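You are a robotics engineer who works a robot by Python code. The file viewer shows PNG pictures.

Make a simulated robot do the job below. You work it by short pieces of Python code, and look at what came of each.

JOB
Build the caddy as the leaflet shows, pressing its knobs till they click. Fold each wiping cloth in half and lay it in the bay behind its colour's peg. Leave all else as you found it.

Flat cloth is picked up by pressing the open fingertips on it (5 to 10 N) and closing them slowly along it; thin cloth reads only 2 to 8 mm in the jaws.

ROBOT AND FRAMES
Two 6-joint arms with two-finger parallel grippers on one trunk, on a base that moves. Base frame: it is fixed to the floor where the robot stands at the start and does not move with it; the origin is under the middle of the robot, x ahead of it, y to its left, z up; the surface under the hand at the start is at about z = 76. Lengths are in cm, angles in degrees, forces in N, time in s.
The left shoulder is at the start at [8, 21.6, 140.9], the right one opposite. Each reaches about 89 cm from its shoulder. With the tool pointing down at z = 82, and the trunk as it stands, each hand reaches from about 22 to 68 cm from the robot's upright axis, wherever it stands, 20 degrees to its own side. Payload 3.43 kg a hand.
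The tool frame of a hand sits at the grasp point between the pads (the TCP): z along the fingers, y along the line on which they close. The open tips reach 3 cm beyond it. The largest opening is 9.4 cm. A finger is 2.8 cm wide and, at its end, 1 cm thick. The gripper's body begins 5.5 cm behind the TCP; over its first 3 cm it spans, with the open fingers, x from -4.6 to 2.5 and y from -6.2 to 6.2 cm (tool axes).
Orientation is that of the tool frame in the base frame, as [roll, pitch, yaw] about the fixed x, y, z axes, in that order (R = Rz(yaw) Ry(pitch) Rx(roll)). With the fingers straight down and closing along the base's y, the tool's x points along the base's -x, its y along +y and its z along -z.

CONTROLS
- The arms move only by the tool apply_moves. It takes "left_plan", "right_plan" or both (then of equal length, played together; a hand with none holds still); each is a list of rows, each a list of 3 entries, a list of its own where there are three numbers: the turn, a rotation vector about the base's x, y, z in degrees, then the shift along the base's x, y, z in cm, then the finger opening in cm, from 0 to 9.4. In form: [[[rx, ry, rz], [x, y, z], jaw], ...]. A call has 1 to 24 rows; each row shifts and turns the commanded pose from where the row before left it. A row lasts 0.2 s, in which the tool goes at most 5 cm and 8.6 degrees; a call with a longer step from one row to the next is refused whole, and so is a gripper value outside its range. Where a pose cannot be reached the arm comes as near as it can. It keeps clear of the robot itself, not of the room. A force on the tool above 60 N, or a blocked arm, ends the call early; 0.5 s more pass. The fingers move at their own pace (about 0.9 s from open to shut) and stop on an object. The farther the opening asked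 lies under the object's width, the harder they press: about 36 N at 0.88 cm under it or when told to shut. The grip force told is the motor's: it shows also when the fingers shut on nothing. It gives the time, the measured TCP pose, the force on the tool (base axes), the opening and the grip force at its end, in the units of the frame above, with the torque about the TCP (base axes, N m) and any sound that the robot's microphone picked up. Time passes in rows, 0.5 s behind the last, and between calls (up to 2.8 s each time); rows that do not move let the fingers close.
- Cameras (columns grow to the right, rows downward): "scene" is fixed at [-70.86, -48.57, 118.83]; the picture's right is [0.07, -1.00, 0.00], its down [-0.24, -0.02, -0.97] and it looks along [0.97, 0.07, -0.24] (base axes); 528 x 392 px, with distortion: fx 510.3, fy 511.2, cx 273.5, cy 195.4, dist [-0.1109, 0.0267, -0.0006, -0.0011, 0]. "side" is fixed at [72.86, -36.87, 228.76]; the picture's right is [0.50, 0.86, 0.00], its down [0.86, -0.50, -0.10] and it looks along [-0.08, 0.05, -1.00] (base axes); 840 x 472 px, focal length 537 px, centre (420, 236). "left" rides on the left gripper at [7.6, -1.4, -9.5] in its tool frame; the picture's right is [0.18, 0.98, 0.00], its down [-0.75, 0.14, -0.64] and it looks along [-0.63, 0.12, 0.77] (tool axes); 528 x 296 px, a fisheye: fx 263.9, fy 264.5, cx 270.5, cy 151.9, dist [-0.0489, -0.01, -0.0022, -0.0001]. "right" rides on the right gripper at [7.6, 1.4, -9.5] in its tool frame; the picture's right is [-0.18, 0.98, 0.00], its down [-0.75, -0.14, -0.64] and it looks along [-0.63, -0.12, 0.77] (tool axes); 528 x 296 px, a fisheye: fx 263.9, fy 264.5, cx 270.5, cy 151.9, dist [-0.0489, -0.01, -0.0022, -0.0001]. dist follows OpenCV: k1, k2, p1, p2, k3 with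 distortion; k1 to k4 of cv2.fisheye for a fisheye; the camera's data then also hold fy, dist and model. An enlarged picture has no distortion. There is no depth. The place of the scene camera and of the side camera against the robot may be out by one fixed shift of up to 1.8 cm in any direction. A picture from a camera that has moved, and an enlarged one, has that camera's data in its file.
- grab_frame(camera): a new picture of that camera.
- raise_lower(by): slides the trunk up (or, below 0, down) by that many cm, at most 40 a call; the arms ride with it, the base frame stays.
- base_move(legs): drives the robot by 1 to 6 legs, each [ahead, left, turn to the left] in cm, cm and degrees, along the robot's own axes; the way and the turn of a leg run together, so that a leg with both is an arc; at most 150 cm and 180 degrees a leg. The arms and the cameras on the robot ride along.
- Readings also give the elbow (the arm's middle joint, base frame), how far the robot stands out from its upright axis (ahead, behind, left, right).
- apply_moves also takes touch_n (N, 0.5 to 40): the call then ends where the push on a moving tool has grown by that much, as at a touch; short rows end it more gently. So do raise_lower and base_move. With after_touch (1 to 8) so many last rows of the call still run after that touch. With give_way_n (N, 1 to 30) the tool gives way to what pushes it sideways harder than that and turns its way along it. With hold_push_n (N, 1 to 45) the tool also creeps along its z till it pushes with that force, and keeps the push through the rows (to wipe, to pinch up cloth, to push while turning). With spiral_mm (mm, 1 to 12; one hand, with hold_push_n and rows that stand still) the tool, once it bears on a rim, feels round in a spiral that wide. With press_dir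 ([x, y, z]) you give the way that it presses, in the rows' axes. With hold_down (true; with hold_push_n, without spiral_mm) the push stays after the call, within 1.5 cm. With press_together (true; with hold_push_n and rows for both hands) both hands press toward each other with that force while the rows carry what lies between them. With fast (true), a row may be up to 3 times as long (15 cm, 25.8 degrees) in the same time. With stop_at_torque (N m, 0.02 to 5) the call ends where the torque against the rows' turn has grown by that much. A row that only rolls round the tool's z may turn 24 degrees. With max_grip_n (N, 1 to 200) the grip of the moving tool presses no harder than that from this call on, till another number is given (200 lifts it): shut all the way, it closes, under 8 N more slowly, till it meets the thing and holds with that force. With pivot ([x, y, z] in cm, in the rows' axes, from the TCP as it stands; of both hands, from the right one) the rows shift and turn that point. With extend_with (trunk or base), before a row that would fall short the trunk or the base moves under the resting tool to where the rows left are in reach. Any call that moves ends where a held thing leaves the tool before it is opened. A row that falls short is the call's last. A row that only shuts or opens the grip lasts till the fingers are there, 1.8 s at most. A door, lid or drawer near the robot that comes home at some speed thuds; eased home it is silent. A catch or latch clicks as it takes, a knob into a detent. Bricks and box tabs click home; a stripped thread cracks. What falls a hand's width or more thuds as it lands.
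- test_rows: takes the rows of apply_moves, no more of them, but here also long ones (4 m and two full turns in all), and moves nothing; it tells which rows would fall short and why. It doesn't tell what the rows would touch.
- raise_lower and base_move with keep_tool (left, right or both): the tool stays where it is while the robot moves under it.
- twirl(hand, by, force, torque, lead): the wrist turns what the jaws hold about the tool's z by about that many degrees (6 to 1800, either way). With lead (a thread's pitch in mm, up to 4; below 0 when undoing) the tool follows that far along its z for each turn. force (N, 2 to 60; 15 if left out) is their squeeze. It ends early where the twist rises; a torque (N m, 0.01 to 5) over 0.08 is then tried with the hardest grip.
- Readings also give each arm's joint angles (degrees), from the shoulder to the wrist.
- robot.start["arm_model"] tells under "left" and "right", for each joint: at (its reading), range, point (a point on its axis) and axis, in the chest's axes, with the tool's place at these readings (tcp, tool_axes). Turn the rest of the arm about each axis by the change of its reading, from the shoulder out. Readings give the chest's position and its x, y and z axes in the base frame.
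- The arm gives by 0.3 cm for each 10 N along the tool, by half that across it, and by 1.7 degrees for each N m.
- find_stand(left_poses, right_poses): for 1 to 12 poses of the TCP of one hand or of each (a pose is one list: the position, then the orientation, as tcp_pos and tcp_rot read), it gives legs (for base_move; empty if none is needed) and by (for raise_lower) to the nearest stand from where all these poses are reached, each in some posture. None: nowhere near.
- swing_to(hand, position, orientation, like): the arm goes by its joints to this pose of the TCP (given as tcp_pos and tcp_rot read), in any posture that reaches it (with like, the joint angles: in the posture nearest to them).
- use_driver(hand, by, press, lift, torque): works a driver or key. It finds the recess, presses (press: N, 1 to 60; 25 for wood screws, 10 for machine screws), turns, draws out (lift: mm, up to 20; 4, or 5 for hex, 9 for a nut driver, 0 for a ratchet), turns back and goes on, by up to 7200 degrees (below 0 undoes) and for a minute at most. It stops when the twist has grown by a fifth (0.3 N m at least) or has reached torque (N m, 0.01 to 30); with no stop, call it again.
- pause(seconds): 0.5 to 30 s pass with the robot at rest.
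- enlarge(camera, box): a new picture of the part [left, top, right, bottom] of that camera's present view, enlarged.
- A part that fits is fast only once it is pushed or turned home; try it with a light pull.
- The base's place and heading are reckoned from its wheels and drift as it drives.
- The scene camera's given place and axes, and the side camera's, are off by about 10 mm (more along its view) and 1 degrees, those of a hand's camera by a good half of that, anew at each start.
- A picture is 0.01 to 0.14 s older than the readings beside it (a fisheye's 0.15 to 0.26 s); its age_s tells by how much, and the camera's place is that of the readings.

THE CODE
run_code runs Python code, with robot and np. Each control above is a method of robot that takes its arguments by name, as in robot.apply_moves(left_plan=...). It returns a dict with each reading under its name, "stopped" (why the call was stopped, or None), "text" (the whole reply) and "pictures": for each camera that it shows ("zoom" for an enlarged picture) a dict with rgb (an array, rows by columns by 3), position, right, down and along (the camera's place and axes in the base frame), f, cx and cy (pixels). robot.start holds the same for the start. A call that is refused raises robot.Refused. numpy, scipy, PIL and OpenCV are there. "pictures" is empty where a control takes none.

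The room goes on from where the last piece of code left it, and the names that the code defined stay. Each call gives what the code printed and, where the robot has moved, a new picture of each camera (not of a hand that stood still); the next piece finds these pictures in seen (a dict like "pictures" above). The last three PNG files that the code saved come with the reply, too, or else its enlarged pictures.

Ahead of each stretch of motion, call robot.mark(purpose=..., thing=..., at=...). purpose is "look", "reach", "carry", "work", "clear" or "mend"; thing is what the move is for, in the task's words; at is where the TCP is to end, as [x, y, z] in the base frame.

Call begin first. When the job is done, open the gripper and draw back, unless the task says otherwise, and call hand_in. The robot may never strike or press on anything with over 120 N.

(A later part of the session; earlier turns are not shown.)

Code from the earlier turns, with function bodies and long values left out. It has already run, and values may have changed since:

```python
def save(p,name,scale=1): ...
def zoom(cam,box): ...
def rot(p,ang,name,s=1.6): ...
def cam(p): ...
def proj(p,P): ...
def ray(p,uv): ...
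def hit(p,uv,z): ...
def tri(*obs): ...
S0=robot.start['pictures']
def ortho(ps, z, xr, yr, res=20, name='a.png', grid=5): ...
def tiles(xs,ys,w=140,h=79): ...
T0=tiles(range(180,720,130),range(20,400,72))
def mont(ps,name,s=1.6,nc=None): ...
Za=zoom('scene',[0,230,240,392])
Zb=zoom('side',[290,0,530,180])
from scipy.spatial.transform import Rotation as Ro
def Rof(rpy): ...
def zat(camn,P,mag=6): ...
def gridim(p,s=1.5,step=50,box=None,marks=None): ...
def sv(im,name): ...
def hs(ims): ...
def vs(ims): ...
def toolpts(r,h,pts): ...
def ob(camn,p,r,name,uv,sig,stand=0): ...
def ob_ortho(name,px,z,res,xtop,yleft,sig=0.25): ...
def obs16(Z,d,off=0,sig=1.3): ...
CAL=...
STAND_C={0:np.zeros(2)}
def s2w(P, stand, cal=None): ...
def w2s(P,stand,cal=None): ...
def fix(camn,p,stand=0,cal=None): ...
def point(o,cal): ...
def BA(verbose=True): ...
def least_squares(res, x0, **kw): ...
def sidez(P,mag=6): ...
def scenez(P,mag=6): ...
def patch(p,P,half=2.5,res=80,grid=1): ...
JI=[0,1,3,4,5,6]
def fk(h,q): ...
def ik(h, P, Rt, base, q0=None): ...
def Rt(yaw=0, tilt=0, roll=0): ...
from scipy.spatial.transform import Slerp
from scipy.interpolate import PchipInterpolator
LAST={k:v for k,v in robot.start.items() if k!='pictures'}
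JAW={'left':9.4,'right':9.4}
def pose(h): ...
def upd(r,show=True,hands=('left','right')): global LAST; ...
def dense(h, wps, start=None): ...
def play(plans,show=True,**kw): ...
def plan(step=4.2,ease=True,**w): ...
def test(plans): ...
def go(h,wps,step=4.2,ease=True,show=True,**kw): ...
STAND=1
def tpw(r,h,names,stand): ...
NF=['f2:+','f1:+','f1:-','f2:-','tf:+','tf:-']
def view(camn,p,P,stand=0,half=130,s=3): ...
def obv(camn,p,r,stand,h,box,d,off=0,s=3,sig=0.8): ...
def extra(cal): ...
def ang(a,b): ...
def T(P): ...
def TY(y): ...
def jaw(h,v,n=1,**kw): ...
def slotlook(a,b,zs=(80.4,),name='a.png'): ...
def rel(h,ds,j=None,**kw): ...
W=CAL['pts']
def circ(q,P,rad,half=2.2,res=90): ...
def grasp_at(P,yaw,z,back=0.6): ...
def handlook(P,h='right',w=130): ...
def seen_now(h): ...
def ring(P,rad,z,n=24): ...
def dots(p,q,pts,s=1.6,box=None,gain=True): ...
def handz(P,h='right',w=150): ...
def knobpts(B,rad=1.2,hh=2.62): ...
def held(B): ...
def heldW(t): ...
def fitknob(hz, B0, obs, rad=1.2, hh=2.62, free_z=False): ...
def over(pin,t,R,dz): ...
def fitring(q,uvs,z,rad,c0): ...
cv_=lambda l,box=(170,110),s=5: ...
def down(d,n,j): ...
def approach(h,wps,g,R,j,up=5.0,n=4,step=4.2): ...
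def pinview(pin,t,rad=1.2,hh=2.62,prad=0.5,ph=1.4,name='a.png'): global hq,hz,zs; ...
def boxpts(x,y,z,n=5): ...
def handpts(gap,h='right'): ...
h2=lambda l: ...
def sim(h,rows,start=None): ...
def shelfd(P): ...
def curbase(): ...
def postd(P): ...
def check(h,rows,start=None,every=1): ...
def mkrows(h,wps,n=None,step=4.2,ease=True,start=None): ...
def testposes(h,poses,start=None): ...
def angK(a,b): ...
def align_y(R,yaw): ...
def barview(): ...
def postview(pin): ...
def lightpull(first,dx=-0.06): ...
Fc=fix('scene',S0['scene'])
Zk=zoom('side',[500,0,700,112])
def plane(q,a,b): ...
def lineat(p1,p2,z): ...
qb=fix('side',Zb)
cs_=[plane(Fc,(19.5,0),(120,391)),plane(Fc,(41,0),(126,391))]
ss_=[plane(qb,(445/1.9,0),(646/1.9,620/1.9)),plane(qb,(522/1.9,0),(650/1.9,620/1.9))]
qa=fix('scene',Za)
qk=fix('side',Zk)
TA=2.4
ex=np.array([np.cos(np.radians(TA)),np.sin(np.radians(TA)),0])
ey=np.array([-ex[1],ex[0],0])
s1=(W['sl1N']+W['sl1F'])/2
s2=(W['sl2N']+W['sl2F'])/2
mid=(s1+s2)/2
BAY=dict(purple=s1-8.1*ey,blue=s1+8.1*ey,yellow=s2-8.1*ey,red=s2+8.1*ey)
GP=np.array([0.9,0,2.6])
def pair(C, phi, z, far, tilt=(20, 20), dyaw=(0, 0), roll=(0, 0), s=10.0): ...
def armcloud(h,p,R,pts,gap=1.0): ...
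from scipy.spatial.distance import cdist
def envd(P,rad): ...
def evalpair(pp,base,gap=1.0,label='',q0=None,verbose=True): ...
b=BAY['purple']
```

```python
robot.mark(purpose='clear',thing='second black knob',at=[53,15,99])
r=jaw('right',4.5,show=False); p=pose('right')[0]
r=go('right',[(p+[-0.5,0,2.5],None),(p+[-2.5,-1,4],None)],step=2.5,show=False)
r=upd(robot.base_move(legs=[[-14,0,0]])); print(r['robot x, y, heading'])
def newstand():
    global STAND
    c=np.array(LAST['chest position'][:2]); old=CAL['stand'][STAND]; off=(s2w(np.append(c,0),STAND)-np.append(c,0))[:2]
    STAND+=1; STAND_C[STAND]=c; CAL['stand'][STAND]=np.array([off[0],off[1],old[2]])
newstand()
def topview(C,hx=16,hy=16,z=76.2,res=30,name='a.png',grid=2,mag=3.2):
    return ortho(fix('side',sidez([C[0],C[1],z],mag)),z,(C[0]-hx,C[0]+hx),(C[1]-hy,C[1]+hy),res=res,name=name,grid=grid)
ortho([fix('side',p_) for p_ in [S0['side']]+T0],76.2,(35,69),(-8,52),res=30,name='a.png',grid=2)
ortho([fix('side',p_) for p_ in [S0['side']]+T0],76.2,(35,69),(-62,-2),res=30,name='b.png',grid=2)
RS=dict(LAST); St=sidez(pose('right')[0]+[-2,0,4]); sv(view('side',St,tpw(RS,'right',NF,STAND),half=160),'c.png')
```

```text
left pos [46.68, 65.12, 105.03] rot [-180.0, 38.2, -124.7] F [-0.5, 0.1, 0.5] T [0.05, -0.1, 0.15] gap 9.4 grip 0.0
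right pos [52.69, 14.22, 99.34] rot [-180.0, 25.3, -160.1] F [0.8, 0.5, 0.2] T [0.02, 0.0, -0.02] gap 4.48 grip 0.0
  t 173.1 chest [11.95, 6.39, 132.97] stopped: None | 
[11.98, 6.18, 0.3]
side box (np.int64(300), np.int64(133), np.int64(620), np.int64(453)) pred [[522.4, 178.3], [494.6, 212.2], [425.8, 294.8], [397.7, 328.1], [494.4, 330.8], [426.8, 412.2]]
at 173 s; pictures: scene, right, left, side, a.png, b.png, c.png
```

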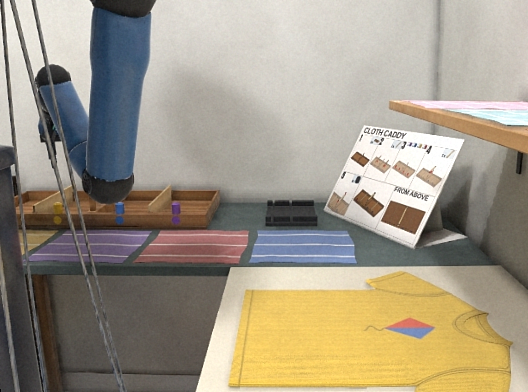

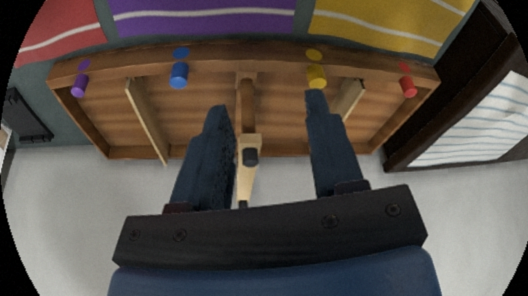

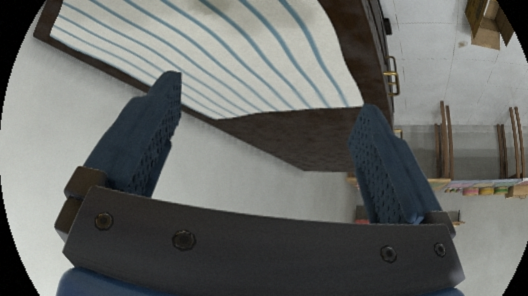

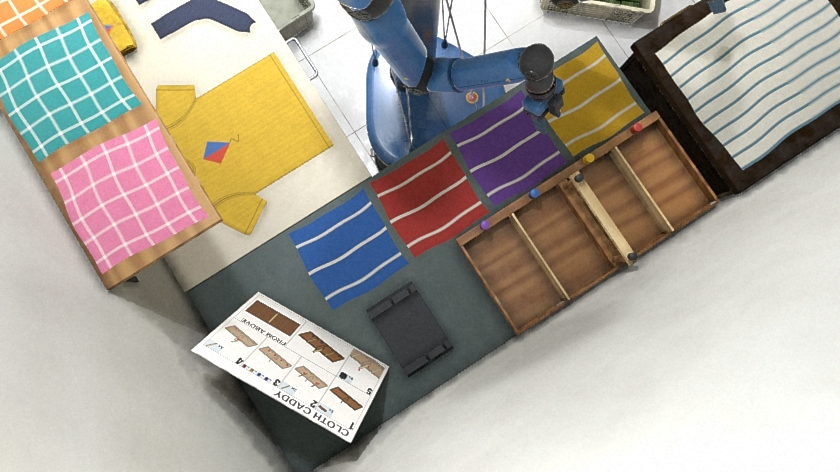

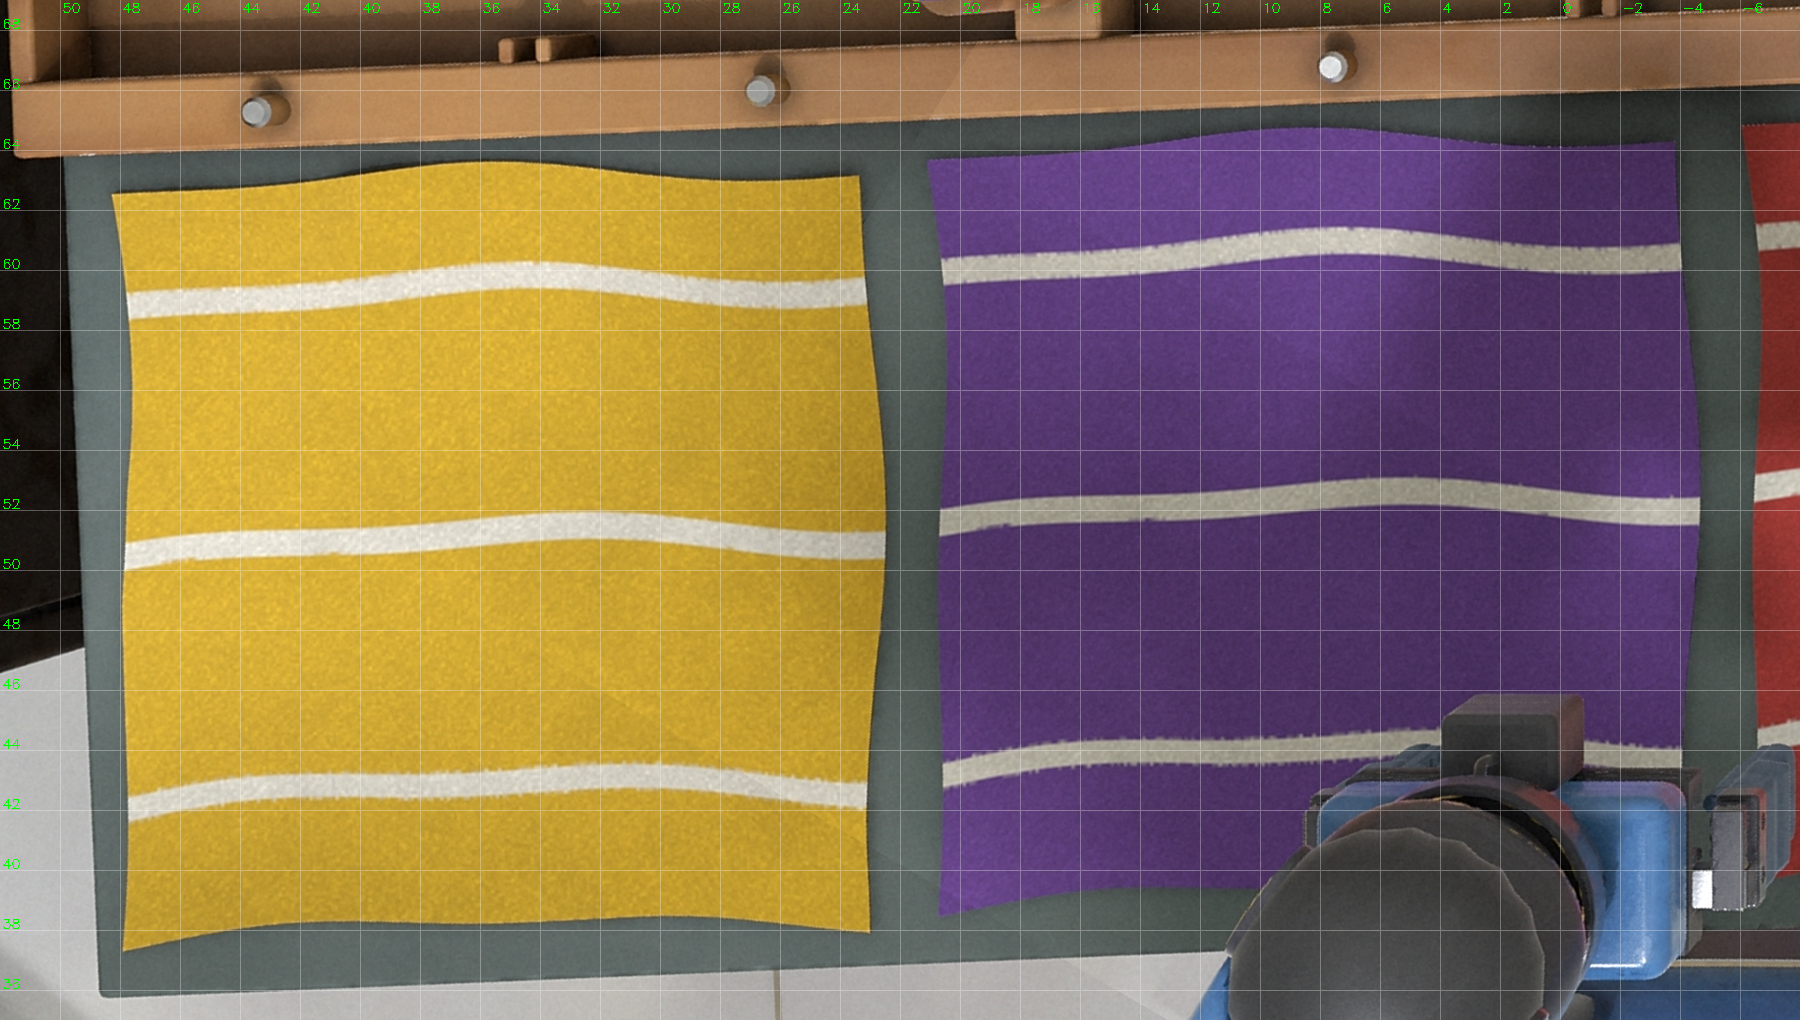

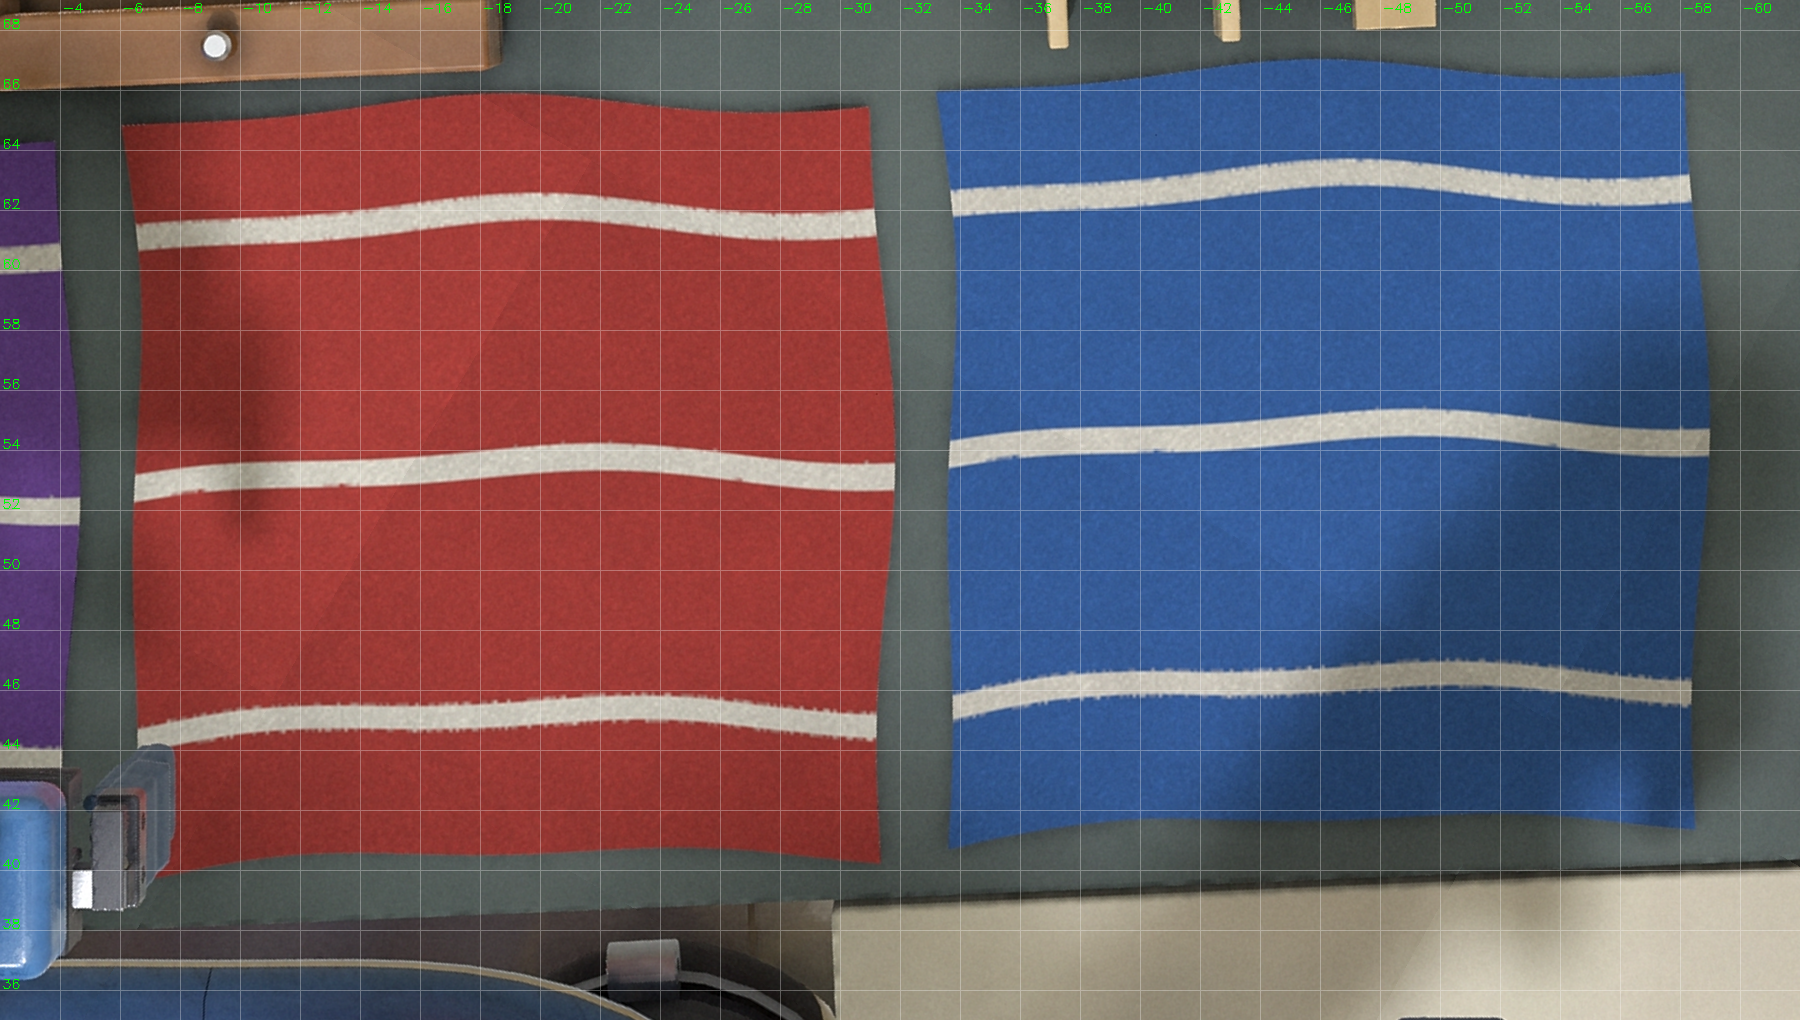

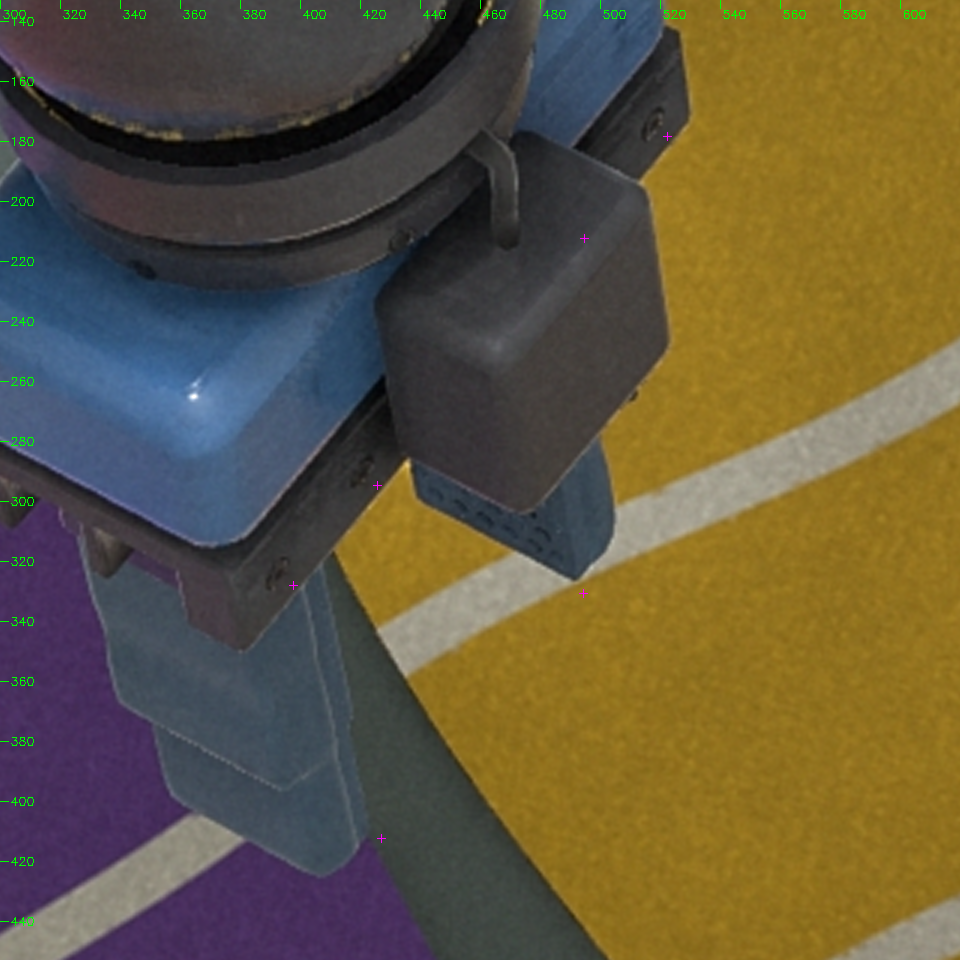

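```python
def restand(p,r,h,box,d,off=0,s=3):
    q=fix('side',p); e=[]
    for n,px in d.items():
        P=tpw(r,h,[n],STAND)[0]; e.append(hit(q,(box[0]+(px[0]-off)/s,box[1]+px[1]/s),P[2])-P)
    e=np.mean(e,0); CAL['stand'][STAND][:2]+=e[:2]; print('offset now',CAL['stand'][STAND])
restand(St,RS,'right',(300,133),{'f2:+':(654,125),'f1:-':(363,472),'f2:-':(279,575)})
CC=dict(purple=(51.6,8.3),yellow=(50.5,35.4),red=(52.75,-18.8),blue=(53.9,-46.0))
def wbase():
    b=curbase(); c=s2w([b[0],b[1],0],STAND); return (c[0],c[1],b[2]+CAL['stand'][STAND][2],b[3])
def told(pp):
    Rz=Ro.from_euler('z',-CAL['stand'][STAND][2],degrees=True).as_matrix()
    return {h:(T(p),Rz@R) for h,(p,R) in pp.items()}
def pairrows(seq,n=None,step=4.0,jaw=None,ease=True,start=None,rowsper=None):
    # both hands through the same list of pair poses, on one common clock
    seq=[told(s) for s in seq]; S={h:([ (start or {}).get(h) or pose(h)]+[s[h] for s in seq]) for h in('left','right')}
    seg=[max(max(np.linalg.norm(S[h][i+1][0]-S[h][i][0]),np.degrees(Ro.from_matrix(S[h][i+1][1]@S[h][i][1].T).magnitude())*0.58) for h in S) +1e-3 for i in range(len(seq))]
    s=np.r_[0,np.cumsum(seg)]; tt=np.linspace(0,s[-1],500); F={}; ds=np.zeros(499)
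    for h in S:
        fp=PchipInterpolator(s,np.array([a[0] for a in S[h]])); fr=Slerp(s,Ro.from_matrix(np.array([a[1] for a in S[h]]))); F[h]=(fp,fr); R=fr(tt)
        ds=np.maximum(ds,np.maximum(np.linalg.norm(np.diff(fp(tt),axis=0),axis=1),np.degrees((R[1:]*R[:-1].inv()).magnitude())*0.58))
    a=np.r_[0,np.cumsum(ds+1e-6)]
    n=n or int(np.ceil(a[-1]/step+(1.35 if ease else 0))); w=np.ones(n)
    if ease and n>=4: w[0]=0.6;w[-1]=0.35;w[-2]=0.7
    t=np.r_[0,np.cumsum(w)]; t=np.interp(t/t[-1]*a[-1],a,tt); out={}
    for h in S:
        P=F[h][0](t);R=F[h][1](t); j=JAW[h] if jaw is None else jaw
        out[h]=[[list(map(float,np.degrees((R[i+1]*R[i].inv()).as_rotvec()))),list(map(float,P[i+1]-P[i])),float(j)] for i in range(n)]
    return out
def checkrows(pl,every=2,start=None,base=None):
    S={h:sim(h,pl[h],(start or {}).get(h)) for h in pl}; q0={h:np.array(LAST[h+'_joint angles']) for h in pl} if start is None else None
    Rz=Ro.from_euler('z',CAL['stand'][STAND][2],degrees=True).as_matrix(); n=len(pl['left'])
    for i in range(n):
        pp={h:(s2w(S[h][i][0],STAND),Rz@S[h][i][1]) for h in S}
        res,d,E=evalpair(pp,base or wbase(),S['left'][i][2],str(i),q0,verbose=(i%every==0 or i==n-1)); q0={h:res[h][0] for h in res}
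b=BAY['purple']; TL=(22,22)
PK=pair(CC['purple'],91.4,76.75,'left',TL)
PRE=pair(CC['purple'],91.4,79.5,'left',TL)
wb=wbase(); print(wb)
carry=[pair((51.6,8.3),91.4,83,'left',TL,roll=(-8,-8)),pair((52.5,7),86,90,'left',TL,roll=(-20,-18)),pair((56,0),58,95,'left',(23,23),(-5,0),roll=(-20,-14)),pair((62,-8),28,96,'left',(24,24),(-10,2),roll=(-8,-5)),pair((68.9,-13.5),2.4,96,'left',(26,24),(-15,5))]
evalpair(PK,wb,4.5,'pick')
checkrows(pairrows(carry,start=told(PK),jaw=0),start=told(PK))
```

```text
offset now [ 0.17  0.02 -0.06]
(np.float64(12.116093757657376), np.float64(6.405614698906608), np.float64(0.20524751035243116), 132.97)
pick L e0.0 [ -29.    1.   99.  -20. -110.  115.] R e0.0 [-10.  -5. 105.  22. -96. -78.] arms 4.4 {}
0 L e0.0 [ -30.   -1.  105.  -22. -112.  114.] R e0.0 [-10.  -7. 111.  21. -97. -76.] arms 4.5 {}
2 L e0.0 [ -34.   -3.  120.  -28. -114.  107.] R e0.0 [-12. -10. 128.  18. -99. -69.] arms 4.4 {}
4 L e0.0 [ -36.   -2.  127.  -30. -112.   97.] R e0.0 [ -12.  -12.  137.   14. -100.  -61.] arms 4.2 {}
6 L e0.0 [ -35.    4.  125.  -27. -110.   85.] R e0.0 [ -10.  -12.  142.   11. -105.  -52.] arms 4.1 {}
8 L e0.0 [ -35.   10.  120.  -22. -106.   74.] R e0.0 [  -7.  -12.  145.    8. -108.  -44.] arms 4.4 {}
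10 L e0.0 [ -35.   18.  109.  -19. -105.   63.] R e0.0 [  -4.  -10.  145.    9. -111.  -36.] arms 4.4 {}
12 L e0.0 [ -36.   28.   95.  -16. -101.   52.] R e0.0 [  -0.   -7.  144.    8. -113.  -28.] arms 4.4 {}
14 L e0.0 [-37.  37.  79. -14. -94.  42.] R e0.0 [   1.   -4.  141.    7. -113.  -19.] arms 4.4 {}
16 L e0.0 [-38.  47.  61. -12. -85.  31.] R e0.0 [   1.    1.  136.    5. -113.  -10.] arms 4.1 {}
18 L e0.0 [-38.  54.  48. -11. -78.  26.] R e0.0 [   0.    3.  133.    3. -113.   -5.] arms 4.0 {}
at 173 s; pictures: none, as the robot has not moved
```

```python
import inspect
from PIL import Image
a=robot.grab_frame(camera='side')['pictures']['side']; b=robot.grab_frame(camera='scene')['pictures']['scene']
Image.fromarray(a['rgb']).resize((1680,944),Image.LANCZOS).save('a.png'); Image.fromarray(b['rgb']).resize((1056,784),Image.LANCZOS).save('b.png')
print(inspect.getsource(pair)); print(GP)
print(PRE);print(PK)
for c in carry: print({h:(v[0].round(1),Ro.from_matrix(v[1]).as_euler('xyz',degrees=True).round(0)) for h,v in c.items()})
print(CC,BAY,ex,ey)
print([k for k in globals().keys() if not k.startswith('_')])
```

```text
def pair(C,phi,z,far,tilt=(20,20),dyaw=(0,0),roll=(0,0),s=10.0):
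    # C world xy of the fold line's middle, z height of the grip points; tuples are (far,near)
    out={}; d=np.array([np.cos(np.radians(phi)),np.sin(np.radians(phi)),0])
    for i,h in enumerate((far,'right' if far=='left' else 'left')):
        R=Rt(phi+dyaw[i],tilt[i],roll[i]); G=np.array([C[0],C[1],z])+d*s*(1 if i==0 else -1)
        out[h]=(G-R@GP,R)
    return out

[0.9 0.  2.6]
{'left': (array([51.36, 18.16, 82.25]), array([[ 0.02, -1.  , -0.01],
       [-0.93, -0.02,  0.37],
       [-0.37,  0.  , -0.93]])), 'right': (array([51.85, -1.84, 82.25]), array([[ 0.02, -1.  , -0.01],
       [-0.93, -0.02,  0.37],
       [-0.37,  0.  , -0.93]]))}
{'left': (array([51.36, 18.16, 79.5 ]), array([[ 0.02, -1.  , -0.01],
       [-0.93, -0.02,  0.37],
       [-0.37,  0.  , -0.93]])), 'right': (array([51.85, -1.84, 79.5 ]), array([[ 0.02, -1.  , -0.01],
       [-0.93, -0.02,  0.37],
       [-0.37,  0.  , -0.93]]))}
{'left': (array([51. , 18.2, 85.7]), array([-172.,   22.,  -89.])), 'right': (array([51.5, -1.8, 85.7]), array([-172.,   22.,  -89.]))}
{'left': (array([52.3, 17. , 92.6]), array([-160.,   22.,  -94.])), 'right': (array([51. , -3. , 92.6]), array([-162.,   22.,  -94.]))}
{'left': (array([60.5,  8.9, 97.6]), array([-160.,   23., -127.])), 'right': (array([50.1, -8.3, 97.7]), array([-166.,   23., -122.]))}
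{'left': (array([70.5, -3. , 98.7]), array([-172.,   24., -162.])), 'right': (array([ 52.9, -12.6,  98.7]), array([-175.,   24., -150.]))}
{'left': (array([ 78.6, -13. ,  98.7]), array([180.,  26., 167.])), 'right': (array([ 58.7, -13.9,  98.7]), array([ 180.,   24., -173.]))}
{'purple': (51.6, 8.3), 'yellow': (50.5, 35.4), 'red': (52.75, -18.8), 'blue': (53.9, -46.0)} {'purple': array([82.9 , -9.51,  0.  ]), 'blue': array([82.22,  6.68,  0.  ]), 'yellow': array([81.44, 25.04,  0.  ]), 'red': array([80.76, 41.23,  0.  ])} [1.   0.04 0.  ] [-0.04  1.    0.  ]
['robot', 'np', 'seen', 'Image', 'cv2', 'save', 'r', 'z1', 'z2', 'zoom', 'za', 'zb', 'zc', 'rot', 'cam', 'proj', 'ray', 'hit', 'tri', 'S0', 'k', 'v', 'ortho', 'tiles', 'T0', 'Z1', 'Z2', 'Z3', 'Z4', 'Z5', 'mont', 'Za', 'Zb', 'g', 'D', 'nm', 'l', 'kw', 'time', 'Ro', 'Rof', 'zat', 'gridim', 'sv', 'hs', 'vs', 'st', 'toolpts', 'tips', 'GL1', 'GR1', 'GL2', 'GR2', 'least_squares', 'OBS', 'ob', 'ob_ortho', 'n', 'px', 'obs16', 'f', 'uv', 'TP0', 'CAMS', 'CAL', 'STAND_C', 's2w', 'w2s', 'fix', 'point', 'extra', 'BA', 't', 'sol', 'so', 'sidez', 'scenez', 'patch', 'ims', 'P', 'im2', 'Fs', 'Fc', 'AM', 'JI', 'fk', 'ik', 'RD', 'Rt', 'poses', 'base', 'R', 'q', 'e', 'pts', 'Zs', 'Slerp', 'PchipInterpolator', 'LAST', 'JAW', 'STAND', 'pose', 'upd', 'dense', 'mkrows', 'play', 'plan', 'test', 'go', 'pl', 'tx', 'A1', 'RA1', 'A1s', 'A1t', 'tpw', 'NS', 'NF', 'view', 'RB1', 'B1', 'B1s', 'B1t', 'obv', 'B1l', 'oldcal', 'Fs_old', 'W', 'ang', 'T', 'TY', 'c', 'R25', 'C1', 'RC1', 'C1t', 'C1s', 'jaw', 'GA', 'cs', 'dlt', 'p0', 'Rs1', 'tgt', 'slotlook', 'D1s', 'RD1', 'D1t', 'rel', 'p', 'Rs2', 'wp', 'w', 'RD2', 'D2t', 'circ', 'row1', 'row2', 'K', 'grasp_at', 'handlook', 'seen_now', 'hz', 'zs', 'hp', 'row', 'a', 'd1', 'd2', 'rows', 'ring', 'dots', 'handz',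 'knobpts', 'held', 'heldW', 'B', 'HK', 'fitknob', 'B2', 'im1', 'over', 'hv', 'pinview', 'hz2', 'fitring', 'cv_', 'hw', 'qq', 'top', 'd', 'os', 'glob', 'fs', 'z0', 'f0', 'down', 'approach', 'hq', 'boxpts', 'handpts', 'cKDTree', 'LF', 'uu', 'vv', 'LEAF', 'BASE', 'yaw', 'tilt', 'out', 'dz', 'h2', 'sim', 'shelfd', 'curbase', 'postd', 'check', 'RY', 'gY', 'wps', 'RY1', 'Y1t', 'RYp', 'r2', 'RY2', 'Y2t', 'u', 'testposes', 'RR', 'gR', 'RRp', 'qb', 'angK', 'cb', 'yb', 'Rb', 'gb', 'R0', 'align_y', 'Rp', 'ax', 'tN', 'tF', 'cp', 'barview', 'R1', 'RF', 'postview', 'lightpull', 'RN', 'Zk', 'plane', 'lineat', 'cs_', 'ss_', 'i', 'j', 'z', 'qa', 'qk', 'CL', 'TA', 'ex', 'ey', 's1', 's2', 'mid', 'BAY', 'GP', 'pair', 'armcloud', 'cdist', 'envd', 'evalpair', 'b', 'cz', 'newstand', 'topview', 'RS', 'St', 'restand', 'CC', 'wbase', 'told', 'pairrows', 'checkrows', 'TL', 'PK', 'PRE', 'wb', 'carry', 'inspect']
at 173 s; pictures: a.png, b.png
```

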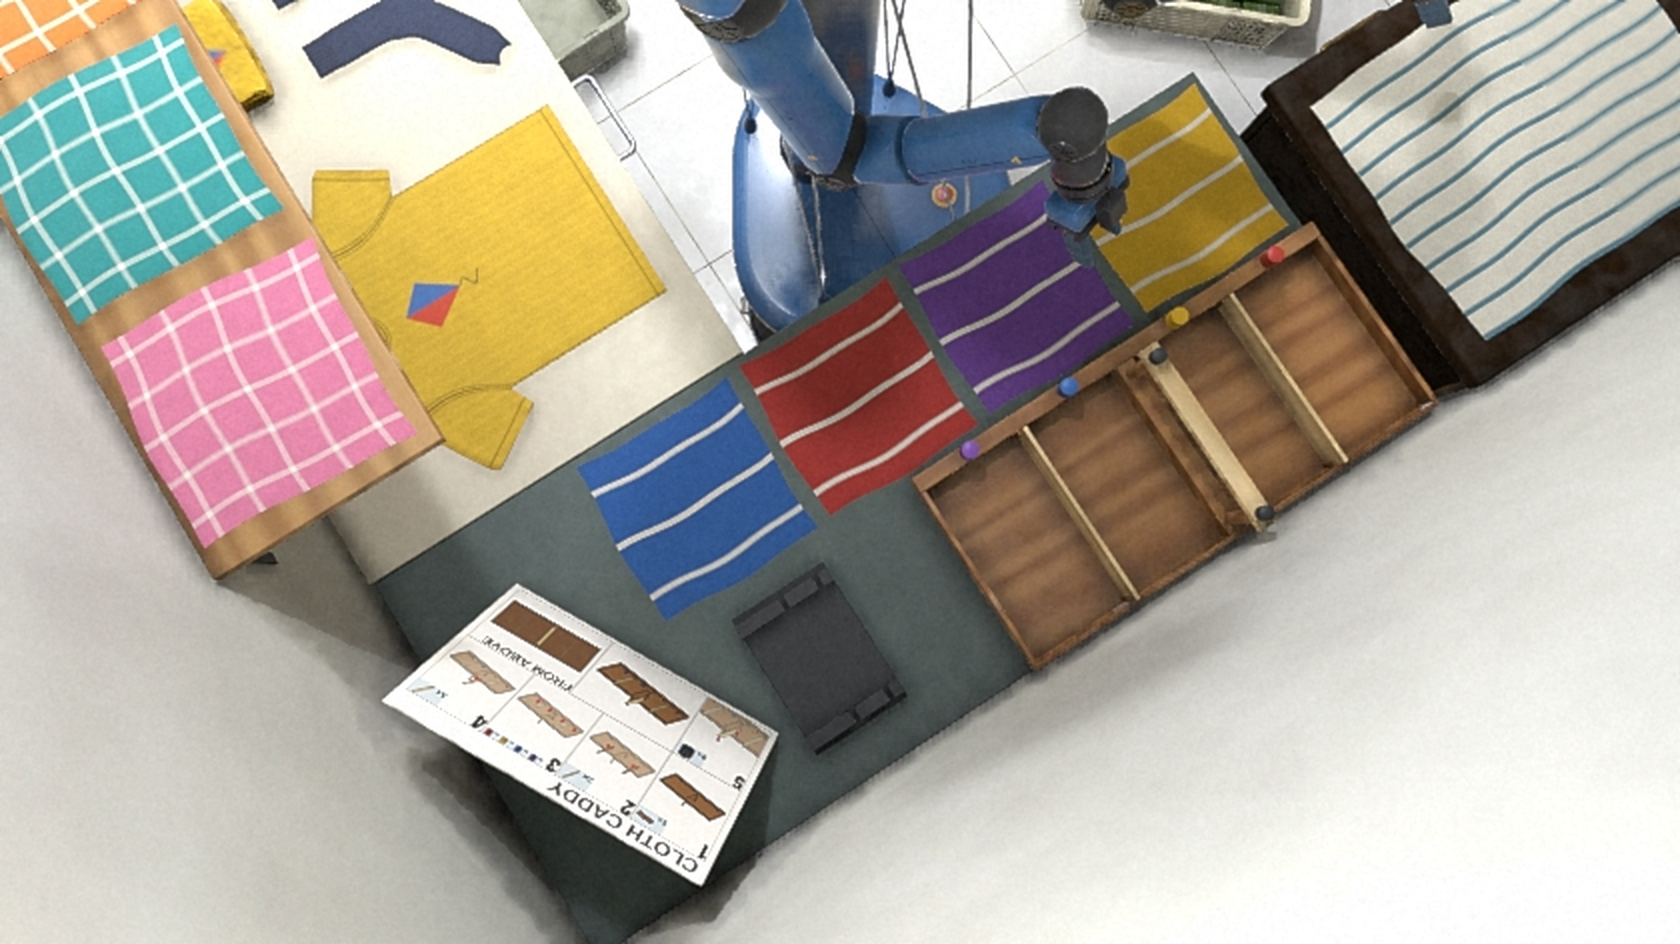

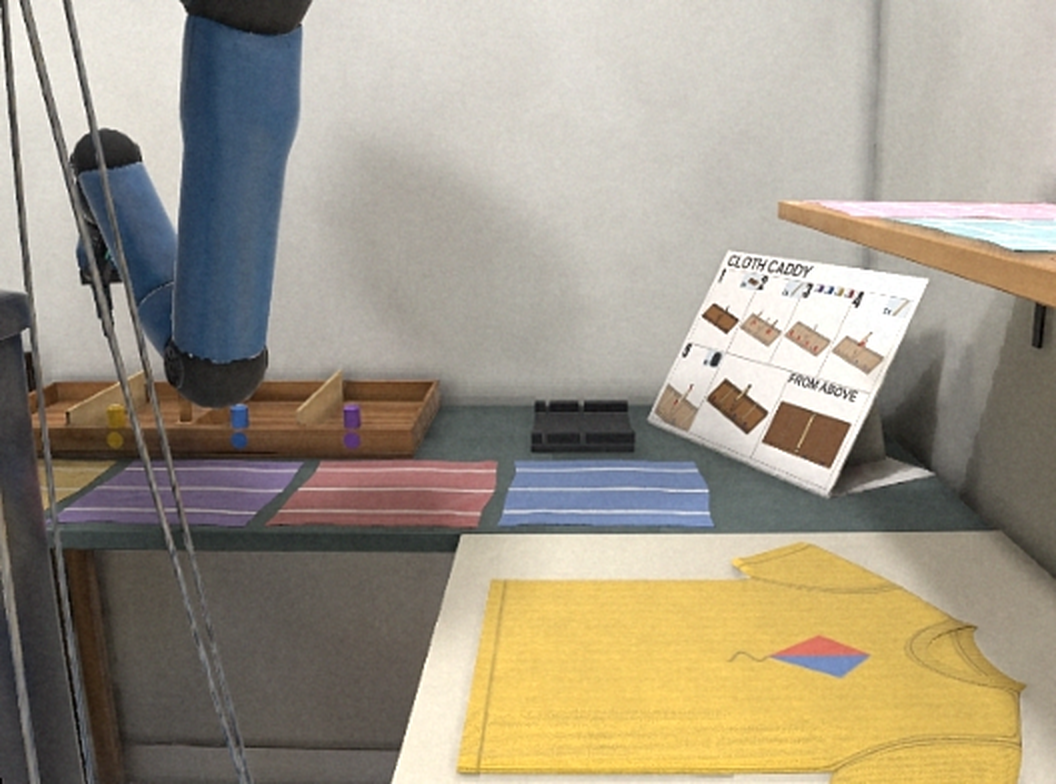

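```python
P_=told(PRE)
wl=[(T([48,44,102.5]),Rt(72,30),7.0),(T([51,22,90]),Rt(89,23),4.8),(P_['left'][0],P_['left'][1],4.5)]
wr=[(T([52.3,1,90.5]),Rt(78,23),4.5),(P_['right'][0],P_['right'][1],4.5)]
pl=plan(left=wl,right=wr); print(len(pl['left']))
checkrows(pl,2); print(test(pl))
topview(CC['purple'],name='a.png')
```

```text
14
0 L e0.0 [  50.   10.  134.   -5. -107.    5.] R e0.0 [ -45.   10.  125.  -10. -111.   16.] arms 20.8 {}
2 L e0.0 [  35.    4.  142.  -17. -114.   18.] R e0.0 [ -39.    6.  129.   -2. -110.    3.] arms 22.4 {}
4 L e2.2 [  17.   -4.  144.  -28. -115.   36.] R e0.0 [ -32.    3.  130.    6. -109.  -12.] arms 20.2 {}
6 L e4.1 [  -0.   -8.  140.  -32. -115.   58.] R e0.0 [ -25.    0.  129.   13. -108.  -27.] arms 15.3 {}
8 L e5.1 [ -14.   -8.  131.  -30. -115.   79.] R e0.0 [ -19.   -2.  126.   19. -108.  -43.] arms 10.1 {}
10 L e4.3 [ -23.   -4.  118.  -25. -115.  100.] R e0.0 [ -13.   -3.  120.   22. -107.  -60.] arms 6.3 {}
12 L e0.8 [ -29.    0.  106.  -22. -115.  111.] R e0.0 [ -10.   -5.  112.   22. -102.  -74.] arms 4.6 {}
13 L e0.0 [ -29.    1.  103.  -21. -115.  113.] R e0.0 [ -10.   -5.  110.   22. -101.  -76.] arms 4.4 {}
left hand would fall short: row 4, 5, 6, 7, 9 (row 4: joint 5 at its end (1 is at the shoulder); short by 2.2 cm and 2.0 degrees; the last pose is in reach with the trunk moved by 10.0 cm; with extend_with the robot looks for a place from which the rows are in reach)
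at 173 s; pictures: scene, side, a.png
```

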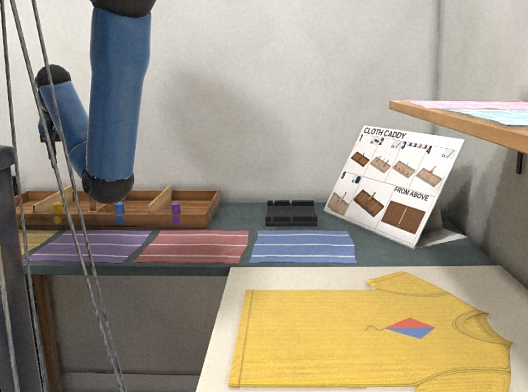

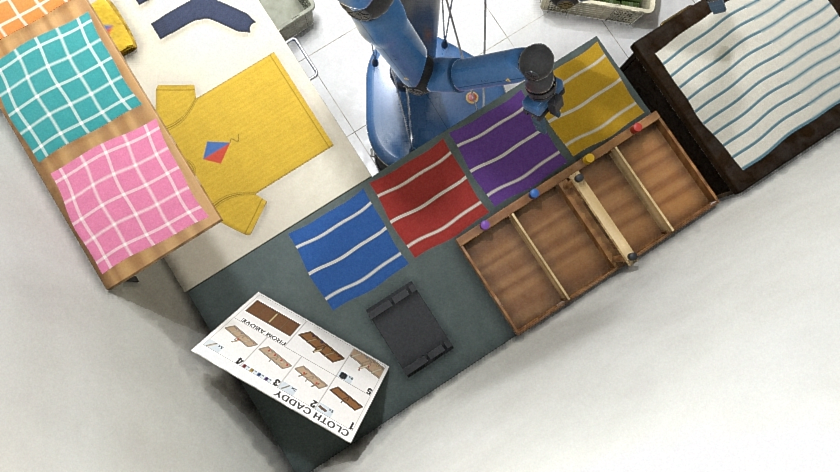

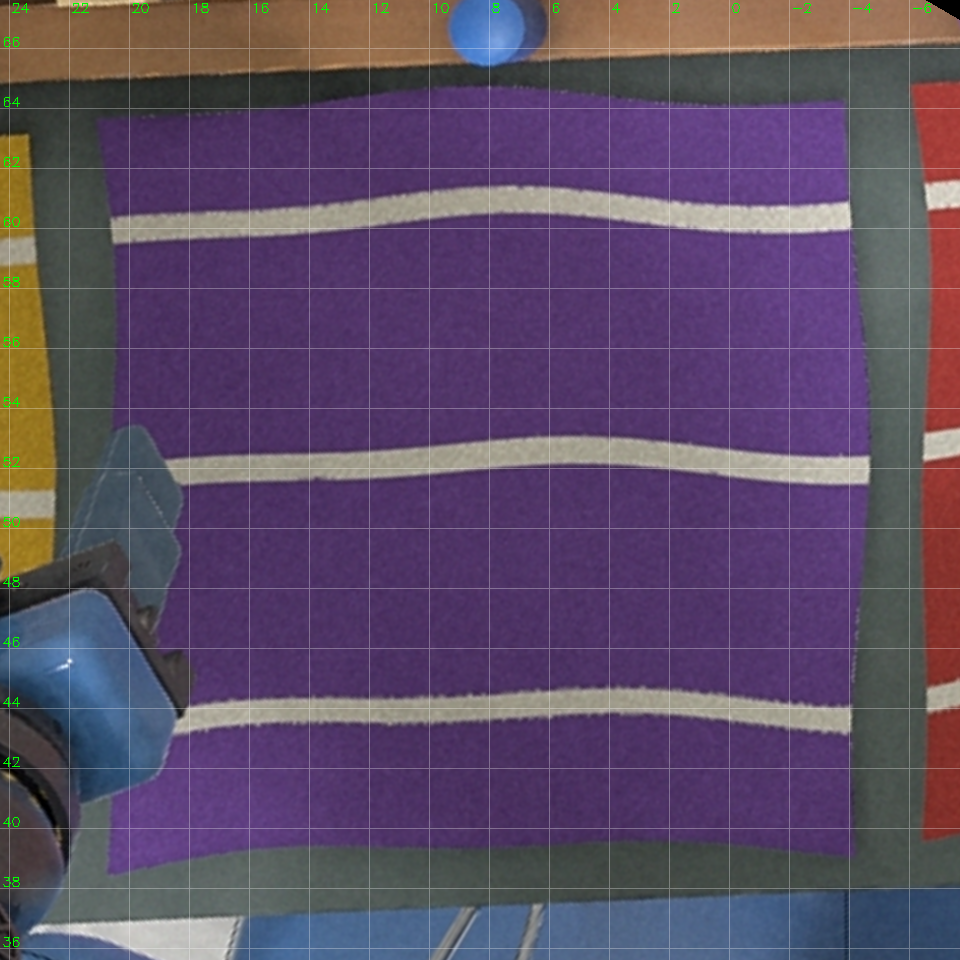

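```python
evalpair(PK,wbase(),4.5,'PK'); evalpair(PRE,wbase(),4.5,'PRE')
PRE=pair(CC['purple'],91.4,78.6,'left',TL); P_=told(PRE); evalpair(PRE,wbase(),4.5,'PRE2')
wl=[(T([50,45,101]),Rt(66,32,-8),7.0),(T([52,25,90]),Rt(84,25,-11),4.8),(P_['left'][0],P_['left'][1],4.5)]
wr=[(T([52.3,1,90.5]),Rt(78,23),4.5),(P_['right'][0],P_['right'][1],4.5)]
pl=plan(left=wl,right=wr); print(len(pl['left']))
checkrows(pl,1); print(test(pl))
```

```text
PK L e0.0 [ -29.    1.   99.  -20. -110.  115.] R e0.0 [-10.  -5. 105.  22. -96. -78.] arms 4.4 {}
PRE L e0.0 [ -29.    1.  103.  -21. -115.  113.] R e0.0 [ -10.   -5.  110.   22. -101.  -76.] arms 4.4 {}
PRE2 L e0.0 [ -29.    1.  102.  -21. -113.  114.] R e0.0 [-10.  -5. 108.  22. -99. -77.] arms 4.4 {}
14
0 L e0.0 [  50.    9.  134.   -3. -106.    4.] R e0.0 [ -45.   10.  125.  -10. -111.   16.] arms 20.9 {}
1 L e0.0 [  44.    6.  138.   -6. -108.   10.] R e0.0 [ -42.    8.  127.   -6. -111.    9.] arms 22.2 {}
2 L e0.0 [  37.    3.  141.  -10. -109.   16.] R e0.0 [ -38.    6.  129.   -2. -110.    2.] arms 23.1 {}
3 L e0.0 [  30.   -1.  143.  -13. -109.   24.] R e0.0 [ -35.    5.  130.    2. -110.   -5.] arms 23.4 {}
4 L e0.0 [  21.   -4.  144.  -17. -109.   32.] R e0.0 [ -31.    3.  130.    6. -109.  -12.] arms 21.7 {}
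5 L e0.0 [  12.   -6.  143.  -21. -110.   42.] R e0.0 [ -28.    1.  129.   10. -109.  -20.] arms 19.1 {}
6 L e0.0 [   2.   -7.  141.  -25. -111.   53.] R e0.0 [ -24.    0.  129.   14. -108.  -28.] arms 16.5 {}
7 L e0.0 [  -6.   -8.  137.  -28. -111.   64.] R e0.0 [ -21.   -1.  127.   17. -108.  -36.] arms 14.1 {}
8 L e0.0 [ -13.   -7.  133.  -29. -112.   75.] R e0.0 [ -18.   -2.  125.   19. -108.  -44.] arms 11.4 {}
9 L e0.0 [ -20.   -7.  127.  -29. -111.   86.] R e0.0 [ -15.   -2.  123.   21. -108.  -52.] arms 9.1 {}
10 L e0.0 [ -24.   -5.  120.  -28. -113.   96.] R e0.0 [ -13.   -3.  119.   22. -106.  -61.] arms 7.4 {}
11 L e0.0 [ -27.   -2.  112.  -25. -114.  105.] R e0.0 [ -11.   -4.  114.   22. -103.  -69.] arms 5.9 {}
12 L e0.0 [ -29.   -0.  105.  -22. -114.  111.] R e0.0 [ -10.   -5.  110.   22. -100.  -74.] arms 4.9 {}
13 L e0.0 [ -29.    1.  102.  -21. -113.  114.] R e0.0 [-10.  -5. 108.  22. -99. -77.] arms 4.4 {}
every row is in reach
at 173 s; pictures: scene, side
```

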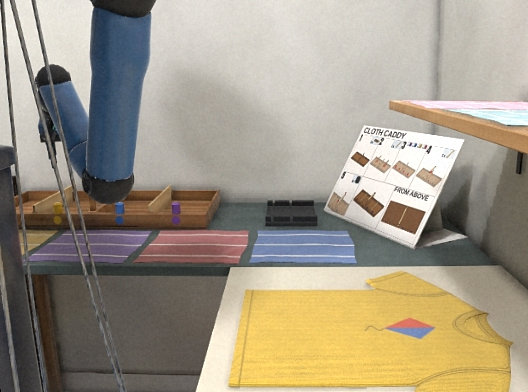

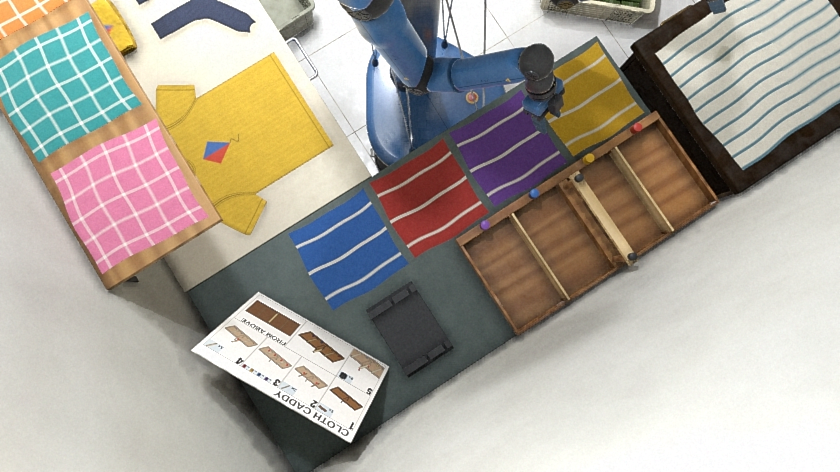

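```python
robot.mark(purpose='reach',thing='purple wiping cloth',at=[float(v) for v in told(PK)['right'][0]])
r=play(pl)
print(P_['left'][0],P_['right'][0])
```

```text
left pos [51.21, 18.14, 81.32] rot [180.0, 21.9, -88.6] F [-1.8, 0.3, 3.0] T [-0.15, -0.27, 0.2] gap 4.48 grip 0.1
right pos [51.76, -1.84, 81.31] rot [179.8, 21.8, -88.6] F [0.5, 0.3, 0.6] T [-0.22, 0.1, 0.13] gap 4.48 grip 0.1
  t 176.4 chest [12.03, 6.38, 132.97] stopped: None | left joints allow a turn about the tool's z of: [280.0, -50.0] / right joints allow a turn about the tool's z of: [250.0, -90.0]
[51.18 18.19 81.35] [51.69 -1.81 81.35]
at 176 s; pictures: scene, right, left, side
```

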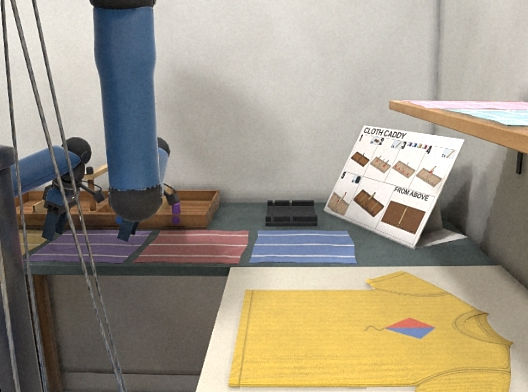

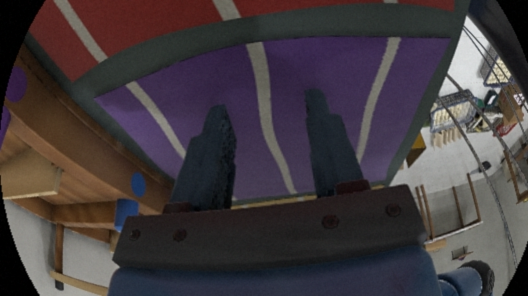

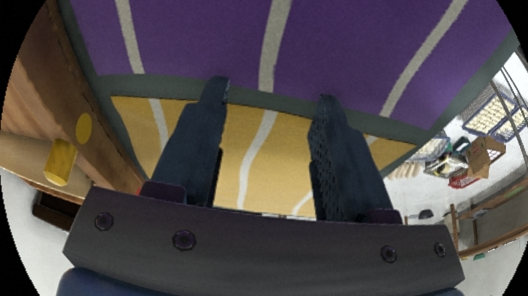

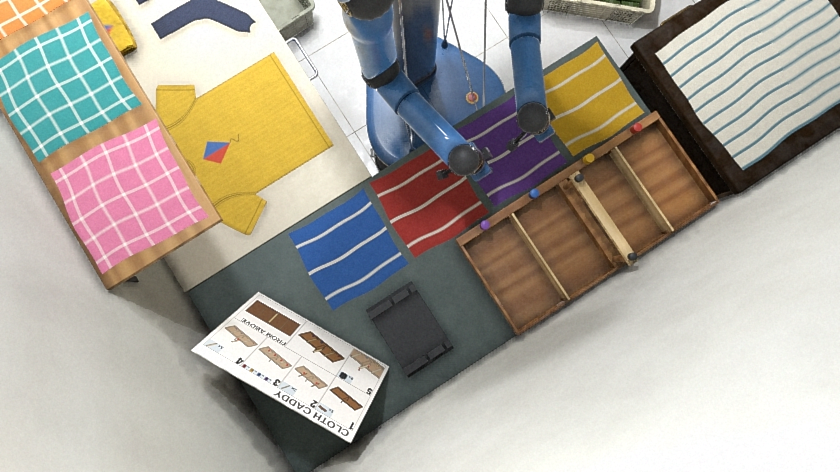

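```python
ims=[]
for h in('left','right'):
    p=fix(h,seen_now(h),STAND)
    ims.append(ortho(p,76.2,(36,68),((8,24) if h=='left' else (-8,8)),res=25,name=None,grid=2))
sv(hs(ims),'a.png') if ims[0] is not None else print('none')
```

```text
at 176 s; pictures: a.png
```

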